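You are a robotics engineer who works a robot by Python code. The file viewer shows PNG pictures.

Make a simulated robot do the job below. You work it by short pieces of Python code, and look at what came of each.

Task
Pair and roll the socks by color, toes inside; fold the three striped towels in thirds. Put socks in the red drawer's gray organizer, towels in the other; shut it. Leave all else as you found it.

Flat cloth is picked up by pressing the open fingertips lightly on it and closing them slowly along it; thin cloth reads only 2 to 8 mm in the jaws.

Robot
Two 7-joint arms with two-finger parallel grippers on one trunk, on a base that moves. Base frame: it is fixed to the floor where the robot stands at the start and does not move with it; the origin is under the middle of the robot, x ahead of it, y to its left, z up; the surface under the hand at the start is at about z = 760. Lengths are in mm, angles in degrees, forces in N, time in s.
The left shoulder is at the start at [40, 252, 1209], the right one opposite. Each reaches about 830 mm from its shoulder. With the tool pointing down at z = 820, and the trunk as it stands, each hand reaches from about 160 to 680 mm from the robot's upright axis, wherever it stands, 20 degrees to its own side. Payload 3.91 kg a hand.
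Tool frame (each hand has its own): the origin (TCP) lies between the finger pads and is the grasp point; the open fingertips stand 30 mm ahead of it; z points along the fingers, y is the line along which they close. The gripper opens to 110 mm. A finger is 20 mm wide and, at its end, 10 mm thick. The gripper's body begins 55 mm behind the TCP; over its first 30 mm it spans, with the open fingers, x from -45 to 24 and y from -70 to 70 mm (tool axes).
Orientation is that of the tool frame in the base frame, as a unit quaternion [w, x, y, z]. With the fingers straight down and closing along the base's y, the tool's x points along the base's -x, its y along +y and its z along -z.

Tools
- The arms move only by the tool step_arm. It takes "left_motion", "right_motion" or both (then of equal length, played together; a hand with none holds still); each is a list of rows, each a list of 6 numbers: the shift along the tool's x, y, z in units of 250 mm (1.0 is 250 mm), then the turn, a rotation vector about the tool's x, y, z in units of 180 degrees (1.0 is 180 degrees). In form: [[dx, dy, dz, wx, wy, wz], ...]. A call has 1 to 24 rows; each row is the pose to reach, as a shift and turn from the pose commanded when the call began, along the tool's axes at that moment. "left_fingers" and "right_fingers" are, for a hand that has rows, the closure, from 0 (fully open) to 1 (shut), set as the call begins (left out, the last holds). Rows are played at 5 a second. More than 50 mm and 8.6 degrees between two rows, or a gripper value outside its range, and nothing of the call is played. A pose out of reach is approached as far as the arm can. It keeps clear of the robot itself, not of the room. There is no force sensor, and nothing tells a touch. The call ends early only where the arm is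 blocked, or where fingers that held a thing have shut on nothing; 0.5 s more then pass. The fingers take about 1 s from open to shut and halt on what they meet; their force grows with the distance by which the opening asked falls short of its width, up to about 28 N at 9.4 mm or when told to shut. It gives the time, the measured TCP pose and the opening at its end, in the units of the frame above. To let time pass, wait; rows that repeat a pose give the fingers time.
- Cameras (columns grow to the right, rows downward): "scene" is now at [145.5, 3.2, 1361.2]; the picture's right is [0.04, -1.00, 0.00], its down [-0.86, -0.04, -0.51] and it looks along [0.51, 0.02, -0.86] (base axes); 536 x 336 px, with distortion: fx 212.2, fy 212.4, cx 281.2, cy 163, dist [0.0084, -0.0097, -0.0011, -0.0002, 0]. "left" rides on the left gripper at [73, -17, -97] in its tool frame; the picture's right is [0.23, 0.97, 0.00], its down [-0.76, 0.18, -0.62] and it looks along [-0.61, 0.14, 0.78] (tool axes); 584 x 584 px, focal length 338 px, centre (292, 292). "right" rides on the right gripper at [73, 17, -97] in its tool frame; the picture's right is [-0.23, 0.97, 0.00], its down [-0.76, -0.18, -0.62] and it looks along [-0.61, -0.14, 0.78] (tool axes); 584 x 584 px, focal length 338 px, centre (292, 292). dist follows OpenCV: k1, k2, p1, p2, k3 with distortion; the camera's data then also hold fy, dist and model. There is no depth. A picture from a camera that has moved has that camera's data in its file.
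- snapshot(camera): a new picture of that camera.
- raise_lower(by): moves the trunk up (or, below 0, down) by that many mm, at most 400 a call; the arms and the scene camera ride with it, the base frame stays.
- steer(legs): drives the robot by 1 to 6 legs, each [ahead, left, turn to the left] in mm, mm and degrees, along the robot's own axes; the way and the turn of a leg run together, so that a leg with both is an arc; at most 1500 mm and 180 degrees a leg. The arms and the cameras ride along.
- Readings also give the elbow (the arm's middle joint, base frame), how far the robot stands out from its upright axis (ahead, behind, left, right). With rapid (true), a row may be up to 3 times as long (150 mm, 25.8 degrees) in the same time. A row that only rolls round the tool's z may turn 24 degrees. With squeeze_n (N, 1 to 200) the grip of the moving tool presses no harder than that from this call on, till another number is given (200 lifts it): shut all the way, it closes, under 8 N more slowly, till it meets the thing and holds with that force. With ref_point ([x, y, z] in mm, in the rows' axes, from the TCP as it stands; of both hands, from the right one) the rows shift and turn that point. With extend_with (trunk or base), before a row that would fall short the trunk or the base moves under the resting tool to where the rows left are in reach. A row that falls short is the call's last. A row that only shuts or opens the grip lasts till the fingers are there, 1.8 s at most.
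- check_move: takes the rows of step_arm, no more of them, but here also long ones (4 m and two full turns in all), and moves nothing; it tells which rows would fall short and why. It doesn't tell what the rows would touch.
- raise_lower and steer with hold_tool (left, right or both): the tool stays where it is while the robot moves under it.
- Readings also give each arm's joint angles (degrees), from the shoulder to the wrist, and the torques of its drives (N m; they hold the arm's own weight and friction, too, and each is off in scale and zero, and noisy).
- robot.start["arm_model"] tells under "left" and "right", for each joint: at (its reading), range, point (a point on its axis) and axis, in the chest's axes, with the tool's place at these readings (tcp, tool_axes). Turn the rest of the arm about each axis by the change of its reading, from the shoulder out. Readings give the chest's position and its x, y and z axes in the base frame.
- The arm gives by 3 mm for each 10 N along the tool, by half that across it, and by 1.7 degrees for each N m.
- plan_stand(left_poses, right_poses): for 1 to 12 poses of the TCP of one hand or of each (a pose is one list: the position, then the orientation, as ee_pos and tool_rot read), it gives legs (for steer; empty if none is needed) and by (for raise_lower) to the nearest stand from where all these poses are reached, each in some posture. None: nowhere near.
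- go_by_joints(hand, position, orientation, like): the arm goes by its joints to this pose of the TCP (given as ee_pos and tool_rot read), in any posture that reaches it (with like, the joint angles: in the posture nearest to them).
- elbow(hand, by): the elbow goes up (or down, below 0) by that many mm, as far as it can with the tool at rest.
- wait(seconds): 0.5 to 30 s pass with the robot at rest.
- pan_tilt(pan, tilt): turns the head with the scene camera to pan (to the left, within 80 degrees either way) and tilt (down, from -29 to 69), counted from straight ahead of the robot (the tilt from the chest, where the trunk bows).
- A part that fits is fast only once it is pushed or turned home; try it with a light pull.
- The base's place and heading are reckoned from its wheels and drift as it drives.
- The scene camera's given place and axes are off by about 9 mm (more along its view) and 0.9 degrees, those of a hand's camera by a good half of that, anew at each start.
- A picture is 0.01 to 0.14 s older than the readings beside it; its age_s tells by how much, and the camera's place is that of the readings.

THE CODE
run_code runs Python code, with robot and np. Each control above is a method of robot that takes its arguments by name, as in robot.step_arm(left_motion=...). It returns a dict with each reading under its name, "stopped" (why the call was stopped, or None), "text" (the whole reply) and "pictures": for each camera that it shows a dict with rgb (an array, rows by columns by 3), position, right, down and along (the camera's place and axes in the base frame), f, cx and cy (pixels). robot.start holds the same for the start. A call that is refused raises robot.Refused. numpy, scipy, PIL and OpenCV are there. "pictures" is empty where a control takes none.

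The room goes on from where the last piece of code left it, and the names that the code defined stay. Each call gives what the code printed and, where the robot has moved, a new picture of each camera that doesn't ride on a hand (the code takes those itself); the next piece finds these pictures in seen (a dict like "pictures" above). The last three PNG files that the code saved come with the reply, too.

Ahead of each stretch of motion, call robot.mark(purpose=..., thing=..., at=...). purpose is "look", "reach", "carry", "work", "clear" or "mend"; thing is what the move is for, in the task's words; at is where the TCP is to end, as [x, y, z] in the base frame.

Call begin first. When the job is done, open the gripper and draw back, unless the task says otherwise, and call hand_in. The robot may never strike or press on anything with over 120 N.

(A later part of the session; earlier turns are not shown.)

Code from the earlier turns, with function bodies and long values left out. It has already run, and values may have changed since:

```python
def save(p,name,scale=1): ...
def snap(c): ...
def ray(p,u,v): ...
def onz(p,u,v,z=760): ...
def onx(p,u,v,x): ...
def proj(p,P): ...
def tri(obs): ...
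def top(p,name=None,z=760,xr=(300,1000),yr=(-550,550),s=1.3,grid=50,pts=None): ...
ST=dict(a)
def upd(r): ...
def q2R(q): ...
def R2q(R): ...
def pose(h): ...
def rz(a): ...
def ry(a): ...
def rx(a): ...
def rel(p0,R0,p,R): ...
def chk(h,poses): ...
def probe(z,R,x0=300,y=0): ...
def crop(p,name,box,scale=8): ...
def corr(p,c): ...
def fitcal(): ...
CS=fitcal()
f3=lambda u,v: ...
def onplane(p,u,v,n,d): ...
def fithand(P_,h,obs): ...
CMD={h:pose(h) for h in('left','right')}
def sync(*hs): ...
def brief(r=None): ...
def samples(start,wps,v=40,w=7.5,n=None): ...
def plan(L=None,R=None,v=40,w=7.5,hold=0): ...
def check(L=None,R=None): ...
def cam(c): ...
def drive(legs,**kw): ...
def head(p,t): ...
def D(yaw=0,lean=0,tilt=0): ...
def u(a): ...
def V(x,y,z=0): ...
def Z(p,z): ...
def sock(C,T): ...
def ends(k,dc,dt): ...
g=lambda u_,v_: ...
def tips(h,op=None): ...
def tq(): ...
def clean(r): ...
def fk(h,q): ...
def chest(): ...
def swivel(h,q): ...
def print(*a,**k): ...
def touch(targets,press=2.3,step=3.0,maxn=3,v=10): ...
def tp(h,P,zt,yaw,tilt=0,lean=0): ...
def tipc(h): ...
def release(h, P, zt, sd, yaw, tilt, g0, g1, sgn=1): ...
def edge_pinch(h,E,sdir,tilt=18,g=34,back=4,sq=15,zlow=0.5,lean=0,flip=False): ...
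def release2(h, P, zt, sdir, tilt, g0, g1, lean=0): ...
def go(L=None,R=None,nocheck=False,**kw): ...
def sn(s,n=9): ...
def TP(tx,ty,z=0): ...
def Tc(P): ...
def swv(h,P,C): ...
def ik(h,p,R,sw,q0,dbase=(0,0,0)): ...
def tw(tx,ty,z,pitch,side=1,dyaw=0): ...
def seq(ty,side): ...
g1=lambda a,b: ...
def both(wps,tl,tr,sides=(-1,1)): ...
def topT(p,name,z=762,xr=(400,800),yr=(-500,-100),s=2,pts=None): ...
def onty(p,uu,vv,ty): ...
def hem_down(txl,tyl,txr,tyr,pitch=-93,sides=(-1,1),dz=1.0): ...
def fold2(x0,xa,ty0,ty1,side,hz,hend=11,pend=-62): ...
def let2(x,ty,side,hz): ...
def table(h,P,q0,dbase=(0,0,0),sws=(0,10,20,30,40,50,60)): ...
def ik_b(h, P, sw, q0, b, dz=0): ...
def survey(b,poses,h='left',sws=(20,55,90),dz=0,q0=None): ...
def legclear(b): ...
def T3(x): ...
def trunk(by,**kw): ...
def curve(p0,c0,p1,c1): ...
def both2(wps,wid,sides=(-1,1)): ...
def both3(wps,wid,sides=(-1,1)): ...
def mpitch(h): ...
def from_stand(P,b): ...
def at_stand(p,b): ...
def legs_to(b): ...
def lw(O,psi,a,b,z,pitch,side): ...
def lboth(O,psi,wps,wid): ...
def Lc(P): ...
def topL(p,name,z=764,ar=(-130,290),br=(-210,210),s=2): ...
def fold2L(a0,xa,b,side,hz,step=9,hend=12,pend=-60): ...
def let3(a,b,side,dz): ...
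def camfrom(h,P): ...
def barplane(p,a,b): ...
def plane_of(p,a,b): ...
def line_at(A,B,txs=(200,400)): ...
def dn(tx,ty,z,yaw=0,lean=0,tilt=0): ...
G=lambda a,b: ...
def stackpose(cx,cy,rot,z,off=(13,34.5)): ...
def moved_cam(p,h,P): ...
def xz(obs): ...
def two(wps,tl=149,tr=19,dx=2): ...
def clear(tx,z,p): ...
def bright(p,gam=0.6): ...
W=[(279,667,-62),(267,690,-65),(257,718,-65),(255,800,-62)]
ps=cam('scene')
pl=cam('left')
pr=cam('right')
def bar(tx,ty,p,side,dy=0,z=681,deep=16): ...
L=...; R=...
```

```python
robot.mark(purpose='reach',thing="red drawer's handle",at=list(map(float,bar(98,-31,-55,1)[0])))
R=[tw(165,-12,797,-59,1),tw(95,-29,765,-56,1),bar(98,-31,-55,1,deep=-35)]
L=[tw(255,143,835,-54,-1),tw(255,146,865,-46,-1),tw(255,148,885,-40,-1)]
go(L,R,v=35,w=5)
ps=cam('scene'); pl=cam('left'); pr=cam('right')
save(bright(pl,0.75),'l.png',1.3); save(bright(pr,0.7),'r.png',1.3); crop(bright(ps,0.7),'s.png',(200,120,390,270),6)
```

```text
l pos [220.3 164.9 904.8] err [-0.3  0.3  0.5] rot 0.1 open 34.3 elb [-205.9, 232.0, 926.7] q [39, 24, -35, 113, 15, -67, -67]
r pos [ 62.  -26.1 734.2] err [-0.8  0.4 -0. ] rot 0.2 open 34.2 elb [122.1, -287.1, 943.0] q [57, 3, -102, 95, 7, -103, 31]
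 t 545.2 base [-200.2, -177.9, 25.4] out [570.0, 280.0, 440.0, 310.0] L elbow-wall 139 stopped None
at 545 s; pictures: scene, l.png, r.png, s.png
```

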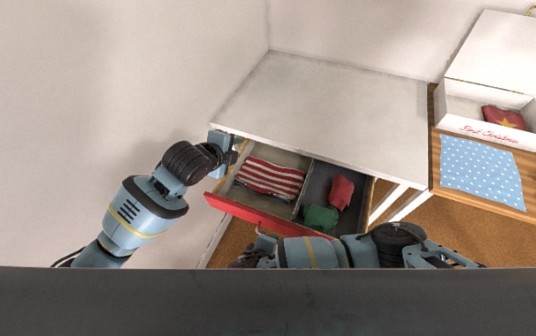

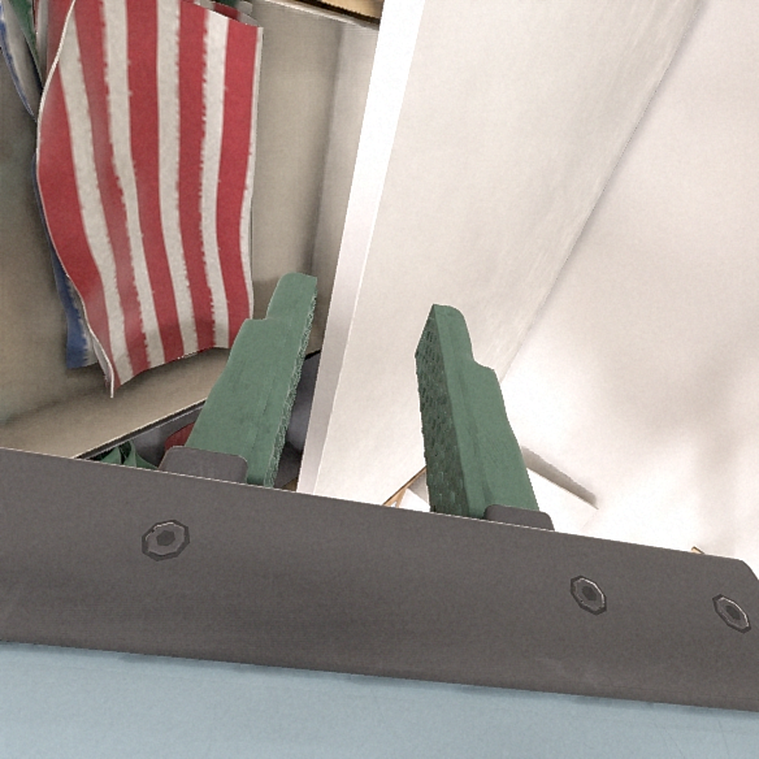

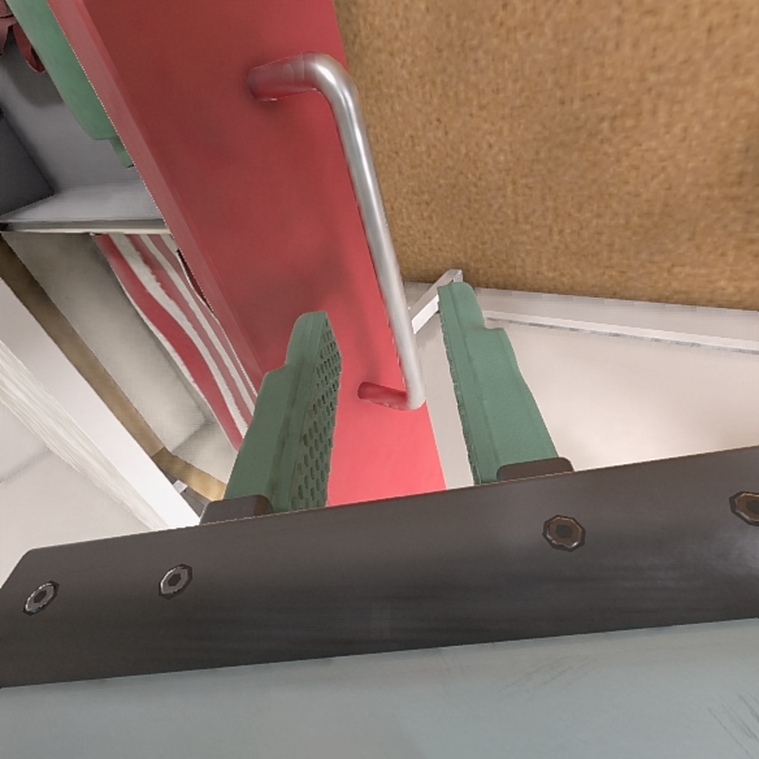

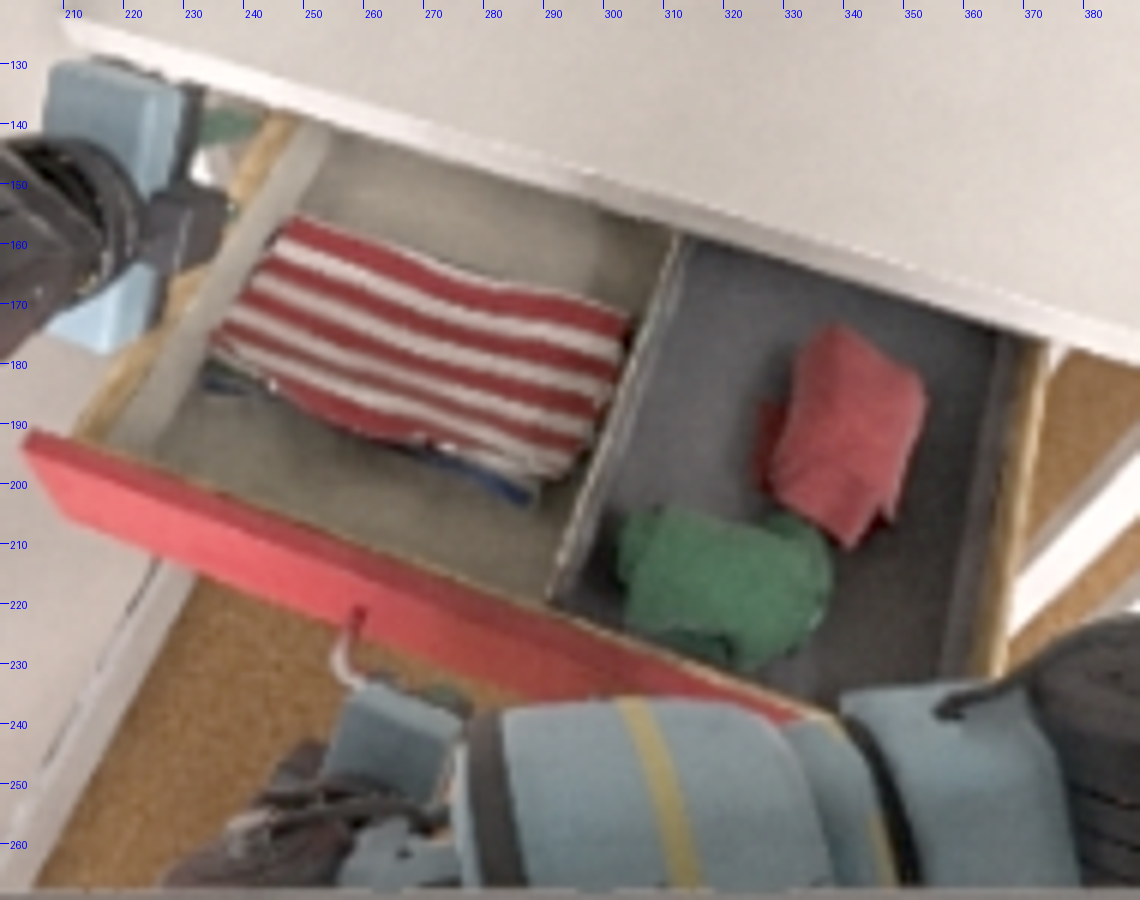

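```python
for z in(675,678,681,684):
    print(z,[Tc(onz(pr,*g(*uv),z)).round(0).tolist() for uv in[(346,105),(383,255),(411,375),(262,82),(364,390)]])
# height of the green roll and of the red towel's raised corner
for n,obs in[('red hem R corner',[(pl,*g(113,397)),(pr,*g(178,250))])]:
    P,res=tri(obs); print(n,Tc(P).round(1),np.round(res,1))
crop(bright(pr,0.6),'r.png',(0,0,200,260),4); crop(bright(pl,0.6),'l.png',(0,250,260,400),4)
```

```text
675 [[100.0, -87.0, 675.0], [99.0, -36.0, 675.0], [100.0, 24.0, 675.0], [134.0, -98.0, 675.0], [135.0, 45.0, 675.0]]
678 [[97.0, -87.0, 678.0], [97.0, -38.0, 678.0], [97.0, 21.0, 678.0], [131.0, -98.0, 678.0], [131.0, 41.0, 678.0]]
681 [[95.0, -88.0, 681.0], [94.0, -39.0, 681.0], [95.0, 18.0, 681.0], [128.0, -98.0, 681.0], [128.0, 37.0, 681.0]]
684 [[92.0, -88.0, 684.0], [92.0, -41.0, 684.0], [92.0, 15.0, 684.0], [124.0, -98.0, 684.0], [125.0, 34.0, 684.0]]
red hem R corner [248.2 -34.9 681.4] [5. 5.]
at 545 s; pictures: r.png, l.png
```

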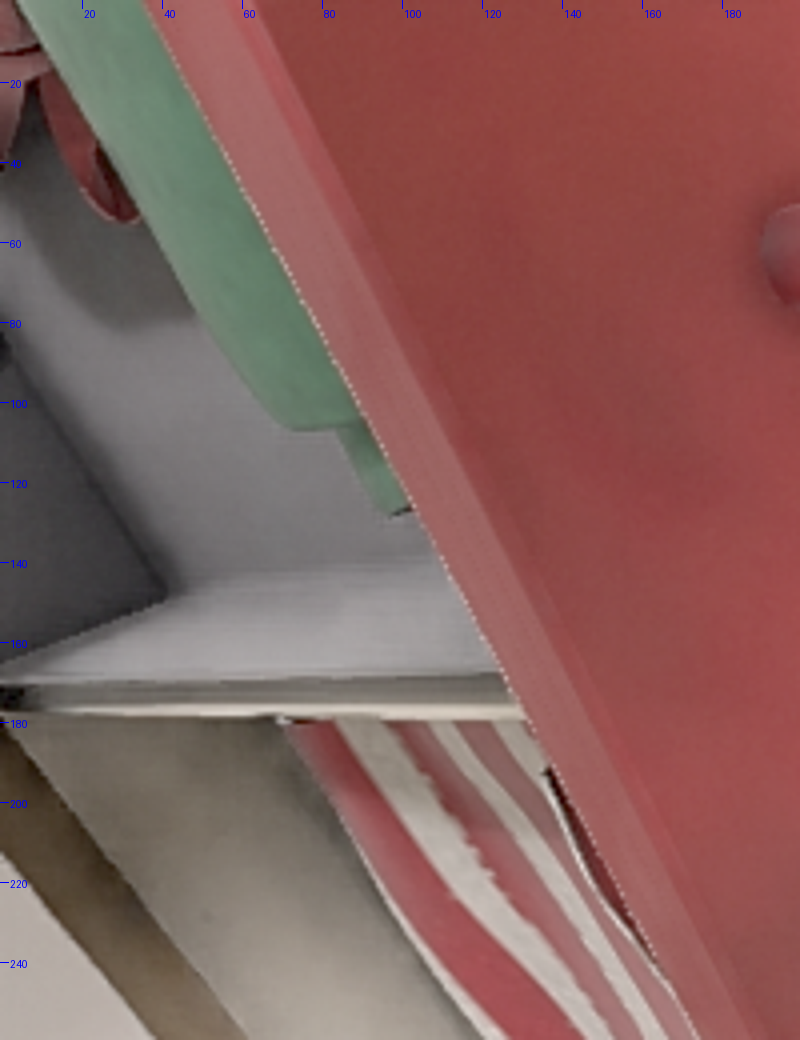

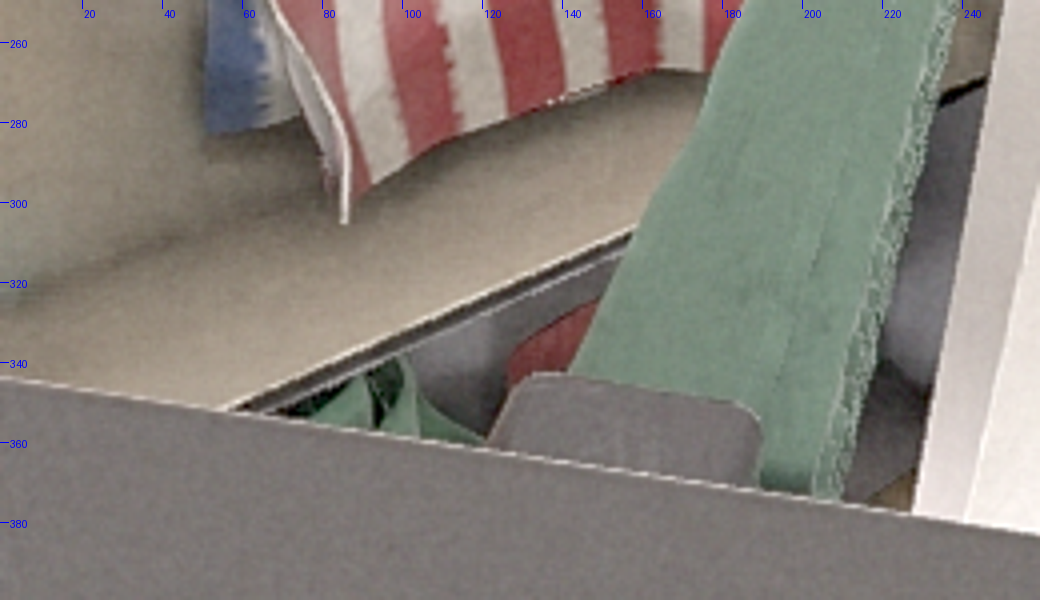

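```python
ZB=677
go(None,[bar(98,-31,-55,1,z=ZB)],v=20,quiet=True)
go(None,[bar(98,-31,-55,1,z=ZB)],rf=0,hold=3)
print('opening',ST['right_opening'])
if 5<ST['right_opening']<14:
    robot.mark(purpose='work',thing='red drawer',at=list(map(float,bar(396,-31,-42,1,z=ZB)[0])))
    xs=[106,120,140,164,190,216,242,268,294,318,338,355,368,378,385,390,394]
    R=[bar(x,-31,-55+13*(x-98)/296,1,z=ZB) for x in xs]
    go(None,R,v=30,nocheck=False)
ps=cam('scene'); pl=cam('left'); pr=cam('right')
print(Tc(pose('right')[0]-CMD['right'][0]).round(1),ST['right_joint torques'])
save(bright(pl,0.75),'l.png',1.3); save(bright(pr,0.7),'r.png',1.3); crop(bright(ps,0.7),'s.png',(200,100,440,250),5)
```

```text
l pos [220.2 164.7 904.9] err [-0.4  0.1  0.6] rot 0.1 open 34.3 elb [-206.1, 233.0, 927.2] q [39, 24, -35, 113, 15, -67, -67]
r pos [ 93.3 -24.5 689.4] err [ 1.3 -0.2  0.9] rot 0.5 open 10.0 elb [120.0, -292.2, 939.9] q [56, 3, -103, 86, 6, -94, 29]
 t 548.6 base [-200.2, -177.8, 25.4] out [570.0, 280.0, 440.0, 320.0] L elbow-wall 138 stopped None
opening 10.0
l pos [219.5 165.3 905.3] err [-1.1  0.7  1. ] rot 0.1 open 34.3 elb [-206.1, 233.0, 927.2] q [39, 24, -35, 113, 15, -67, -67]
r pos [ 3.758e+02 -5.000e-01  6.850e+02] err [-9.   2.3 -1.4] rot 1.3 open 10.0 elb [160.1, -251.9, 992.9] q [69, 0, -98, 42, 9, -57, 16]
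 t 552.3 base [-200.2, -177.9, 25.4] out [630.0, 280.0, 450.0, 310.0] L elbow-wall 138 stopped None
[-8.8  3.  -1.4] [26.94, 2.01, 6.62, -3.17, -2.43, -1.04, 0.19]
at 552 s; pictures: scene, l.png, r.png, s.png
```

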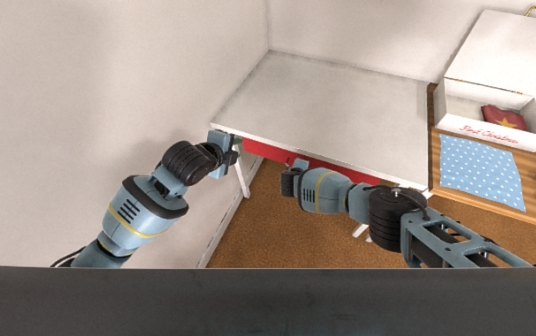

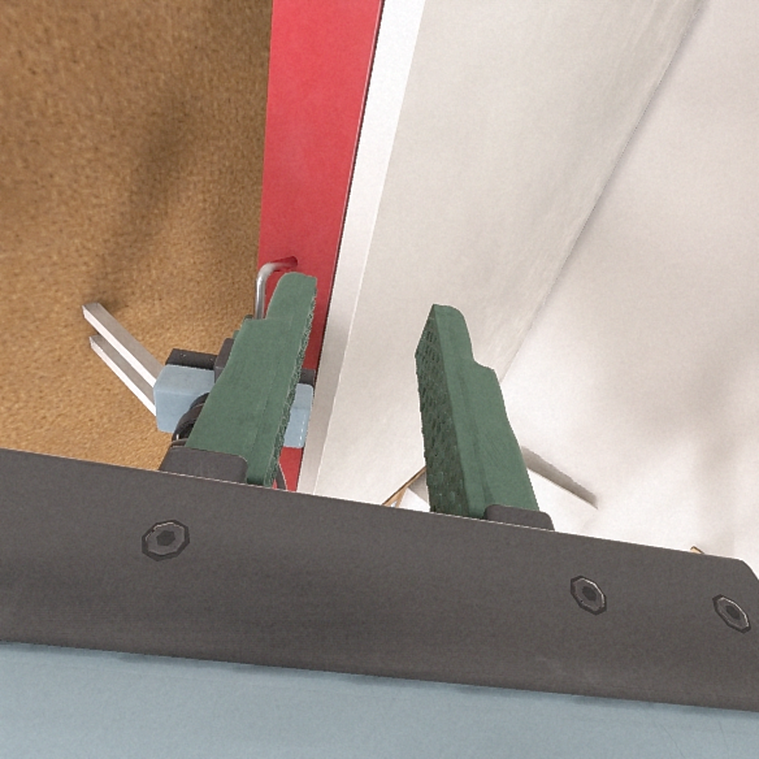

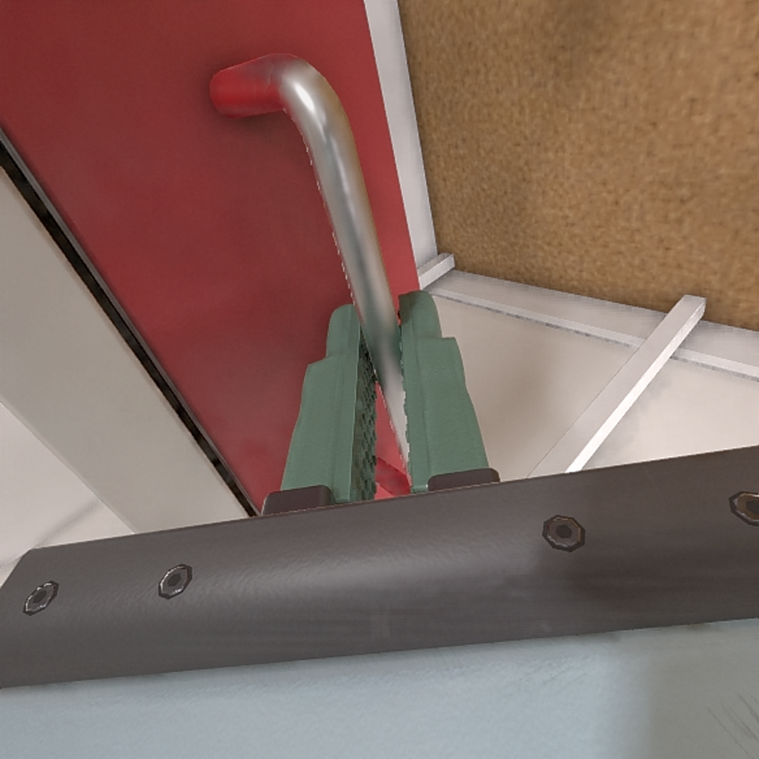

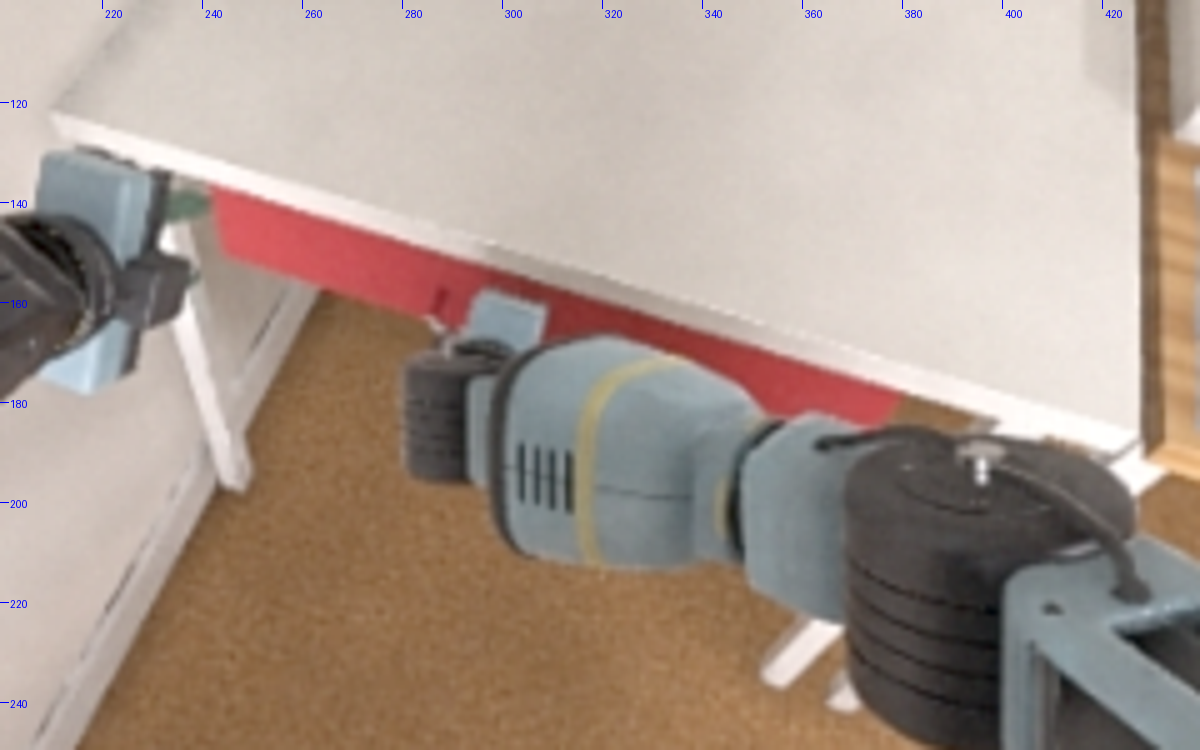

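```python
pl_a,pr_a=pl,pr; p_a=pose('right')[0].copy()
go(None,[bar(406,-31,-42,1,z=ZB)],v=4)
ps=cam('scene'); pl=cam('left'); pr=cam('right')
print('moved',Tc(pose('right')[0]-p_a).round(1),'lag',Tc(pose('right')[0]-CMD['right'][0]).round(1),ST['right_joint torques'])
for n,p in(('a',pl_a),('b',pl)):
    row=p['rgb'][100].astype(int); red=(row[:,0]>row[:,1]+60)&(row[:,0]>row[:,2]+40)&(row[:,1]<110)&(row[:,2]>row[:,1]-8); i=np.where(red)[0]; print(n,i.min(),i.max())
crop(pl_a,'l0.png',(170,120,300,250),6); crop(pl,'l.png',(170,120,300,250),6); save(bright(pr,0.7),'r.png',1.3)
```

```text
l pos [219.  165.1 905. ] err [-1.6  0.5  0.7] rot 0.1 open 34.3 elb [-207.3, 232.0, 926.8] q [39, 24, -35, 113, 15, -67, -67]
r pos [3.841e+02 6.000e-01 6.838e+02] err [-12.7   2.5  -2.6] rot 1.4 open 10.2 elb [156.0, -244.2, 994.0] q [69, -1, -98, 38, 9, -54, 15]
 t 553.9 base [-200.3, -177.9, 25.4] out [640.0, 280.0, 450.0, 310.0] L elbow-wall 138 stopped None
moved [ 8.4  0.5 -1.2] lag [-12.5   3.5  -2.6] [30.69, 3.04, 6.87, -5.29, -3.15, -0.8, 0.1]
a 205 276
b 210 277
at 554 s; pictures: scene, l0.png, l.png, r.png
```

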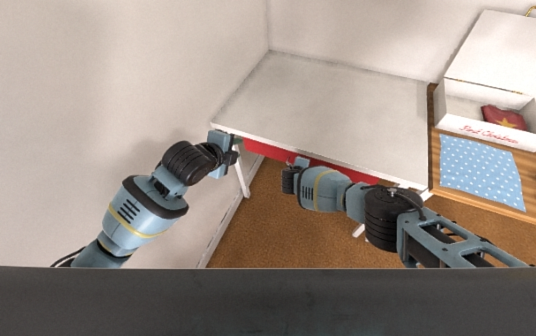

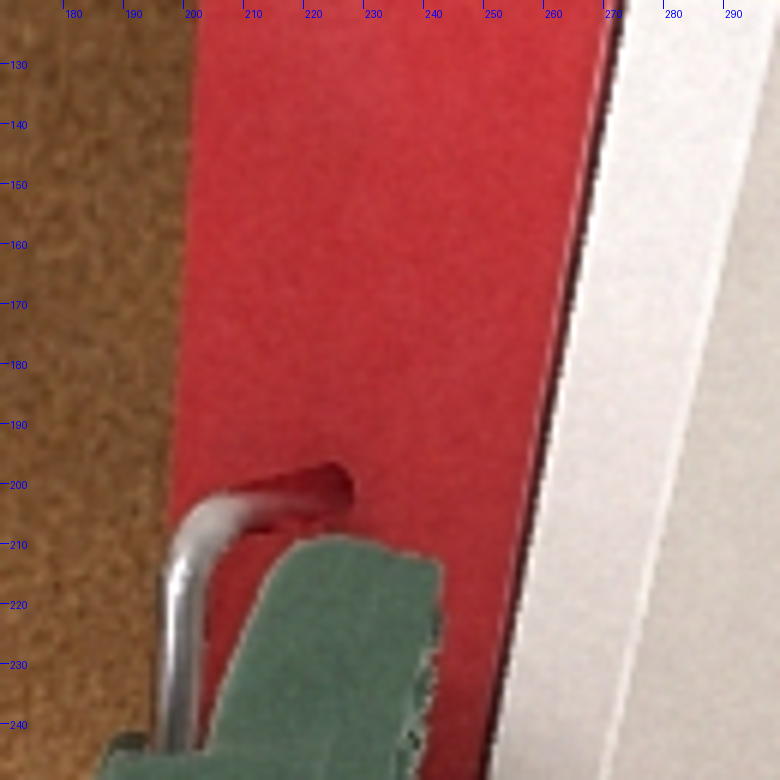

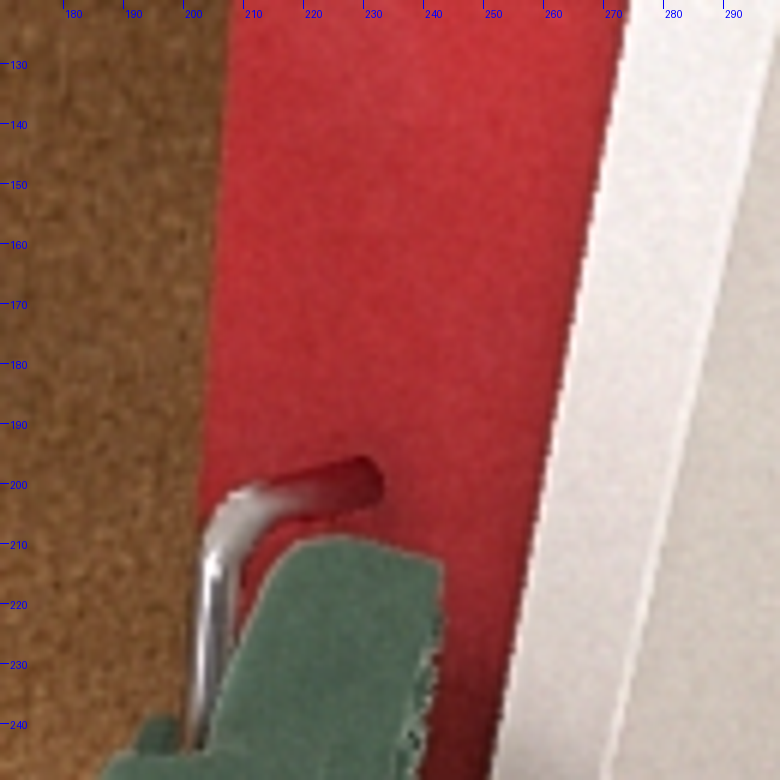

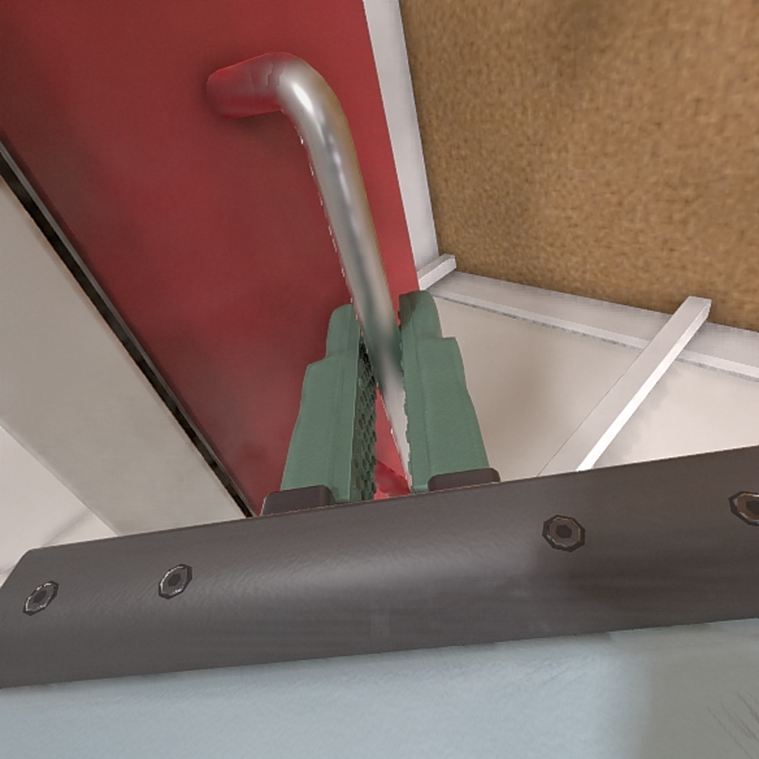

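```python
print('face now',Tc(onz(pl,230.5,199.5,681)).round(1),'before',Tc(onz(pl_a,225.5,200.5,681)).round(1))
pl_b=pl; p_b=pose('right')[0].copy()
go(None,[bar(411,-31,-42,1,z=ZB)],v=3)
ps=cam('scene'); pl=cam('left'); pr=cam('right')
print('moved',Tc(pose('right')[0]-p_b).round(1),'lag',Tc(pose('right')[0]-CMD['right'][0]).round(1),ST['right_joint torques'])
def edge(p,rows=range(60,180,10)):
    out=[]
    for v in rows:
        r=p['rgb'][v-2:v+3].astype(float).mean(0); s=r[:,0]-1.6*r[:,1]
        lo=s[170:190].mean(); hi=s[222:235].mean(); u=190+np.sum(1-np.clip((s[190:222]-lo)/(hi-lo),0,1))
        w=r[:,1]; lo=w[240:250].mean(); uu=250+np.sum(1-np.clip((w[250:300]-lo)/(225-lo),0,1))
        out.append(u)
    return np.mean(out)
print([round(edge(p),2) for p in(pl_a,pl_b,pl)])
crop(pl,'l.png',(170,120,300,250),6)
```

```text
face now [424.9  38.  681. ] before [417.4  38.3 681. ]
l pos [219.1 165.2 905.3] err [-1.5  0.6  1. ] rot 0.1 open 34.3 elb [-206.0, 233.0, 927.0] q [39, 24, -35, 113, 15, -67, -67]
r pos [386.8   1.1 681.5] err [-15.    2.7  -4.9] rot 1.6 open 10.2 elb [153.2, -240.0, 993.9] q [68, -2, -98, 36, 10, -53, 15]
 t 554.7 base [-200.3, -177.9, 25.4] out [640.0, 280.0, 450.0, 310.0] L elbow-wall 138 stopped None
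moved [ 2.7  0.3 -2.3] lag [-14.8   3.8  -4.9] [36.07, 3.72, 7.1, -6.34, -4.17, -1.06, 0.16]
[np.float64(203.39), np.float64(208.86), np.float64(208.62)]
at 555 s; pictures: scene, l.png
```

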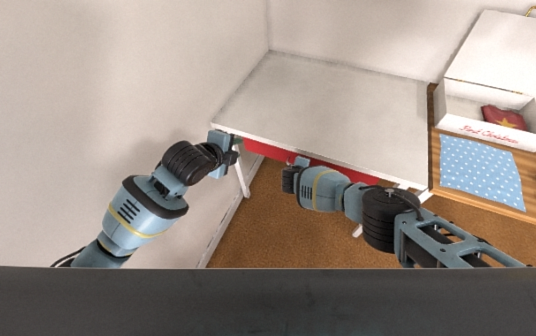

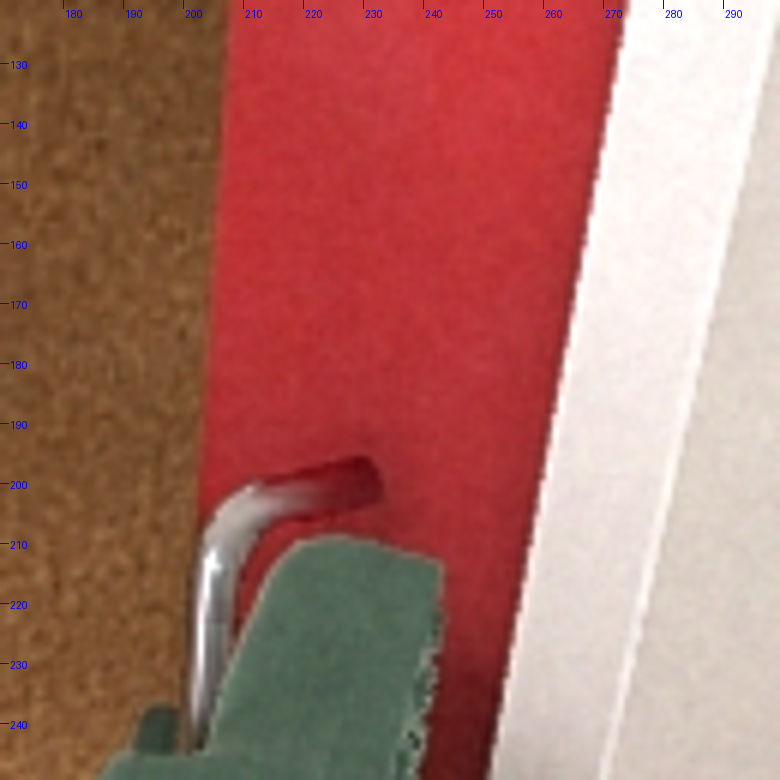

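```python
robot.mark(purpose='clear',thing="red drawer's handle",at=list(map(float,tw(235,-90,860,-42,1)[0])))
go(None,[bar(391,-30,-42,1,z=ZB)],v=12,quiet=True)
go(None,[bar(390,-30,-42,1,z=ZB)],rf=36,hold=3,quiet=True)
print('opening',ST['right_opening'])
go(None,[bar(390,-30,-42,1,z=ZB,deep=-40)],v=22,quiet=True)
go([tw(250,148,890,-40,-1)],[tw(235,-110,860,-42,1)],lf=110,rf=110,v=40)
ps=cam('scene'); pl=cam('left'); pr=cam('right')
save(ps,'s.png',2); save(bright(pl,0.8),'l.png',1.3); save(bright(pr,0.7),'r.png',1.3)
print(edge(pl))
```

```text
opening 36.1
l pos [214.8 164.3 908.8] err [-0.8  0.1 -0.5] rot 0.2 open 110.0 elb [-210.1, 234.0, 928.0] q [39, 25, -35, 114, 16, -68, -67]
r pos [220.2 -94.4 880.9] err [ 0.  -0.3  0.8] rot 0.2 open 110.0 elb [231.1, -372.0, 1037.1] q [76, 24, -97, 120, 11, -110, 23]
 t 559.8 base [-200.2, -177.9, 25.4] out [590.0, 280.0, 450.0, 420.0] L elbow-wall 136 stopped None
209.72683957327868
at 560 s; pictures: scene, s.png, l.png, r.png
```

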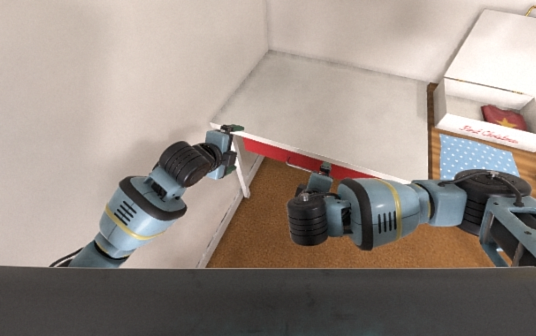

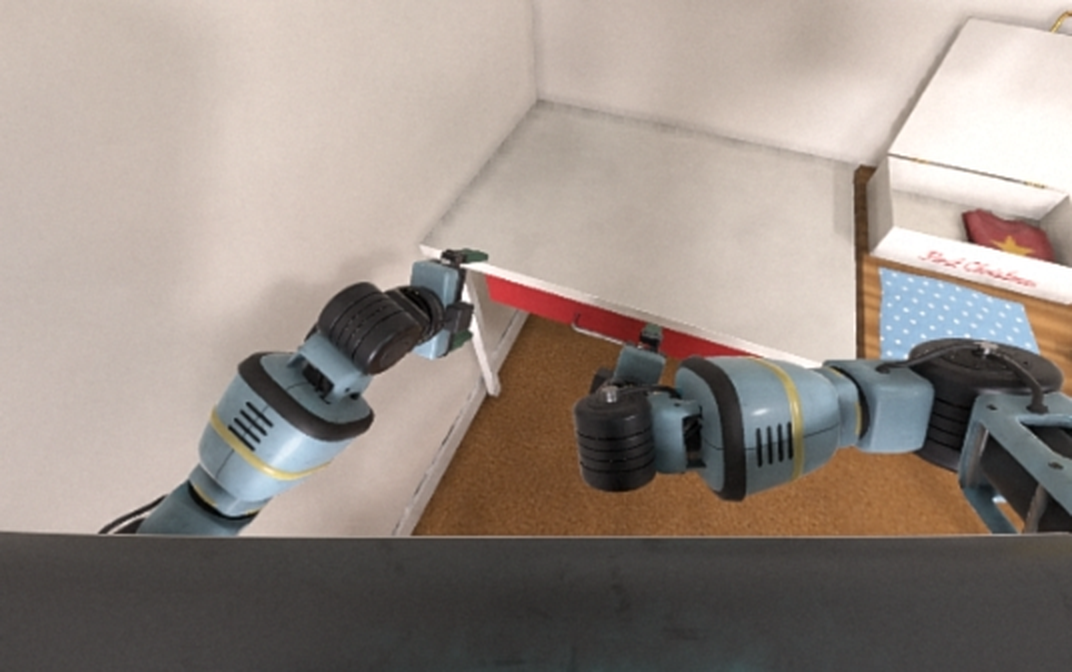

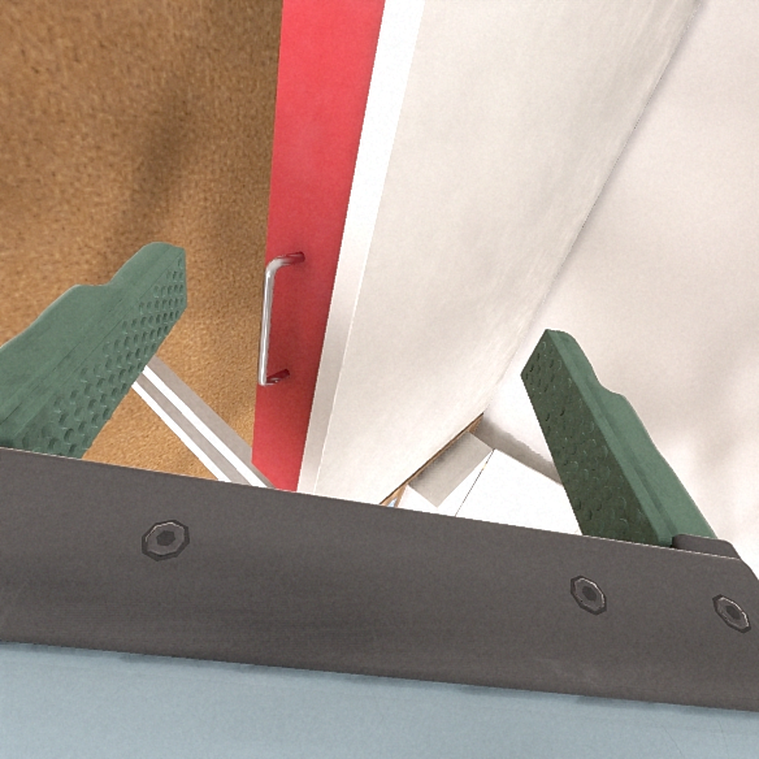

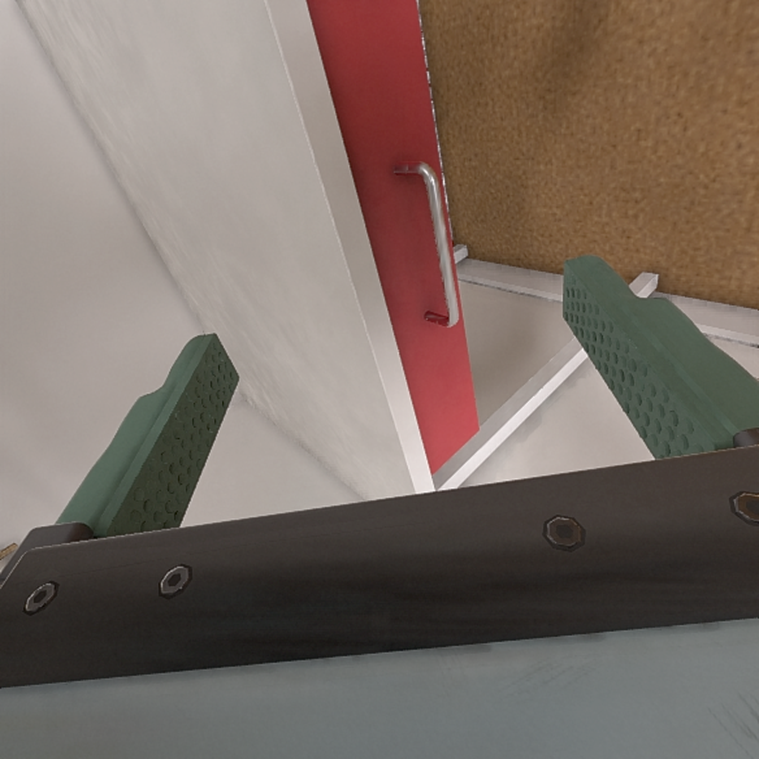

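```python
print('face',Tc(onz(pl,*g(300,257),681)).round(1),Tc(onz(pr,*g(397,170),677)).round(1))
p0=corr(robot.start['pictures']['scene'],CS)
save(p0,'s0.png',2)
topT(p0,'t0.png',z=762,xr=(380,1000),yr=(-1100,400),s=0.7); topT(ps,'t1.png',z=762,xr=(380,1000),yr=(-1100,400),s=0.7)
```

```text
face [423.8  37.4 681. ] [426.1 -91.6 677. ]
at 560 s; pictures: s0.png, t0.png, t1.png
```

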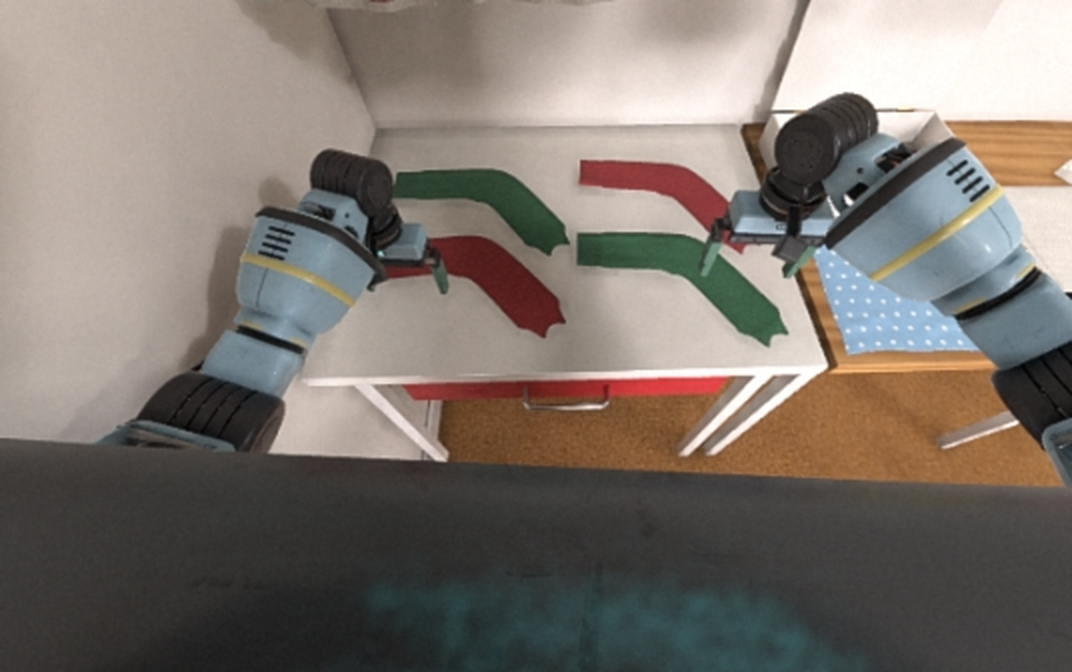

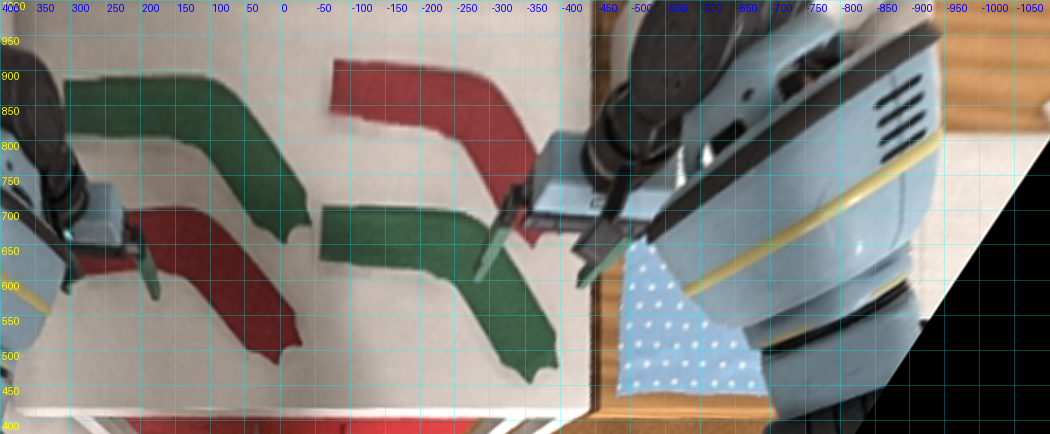

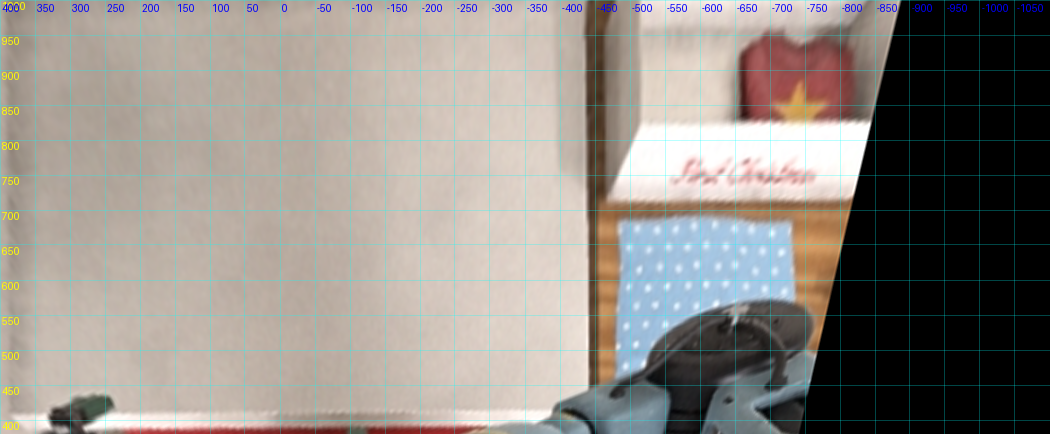

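Request:
hand_in()

```text
Handed in.
```

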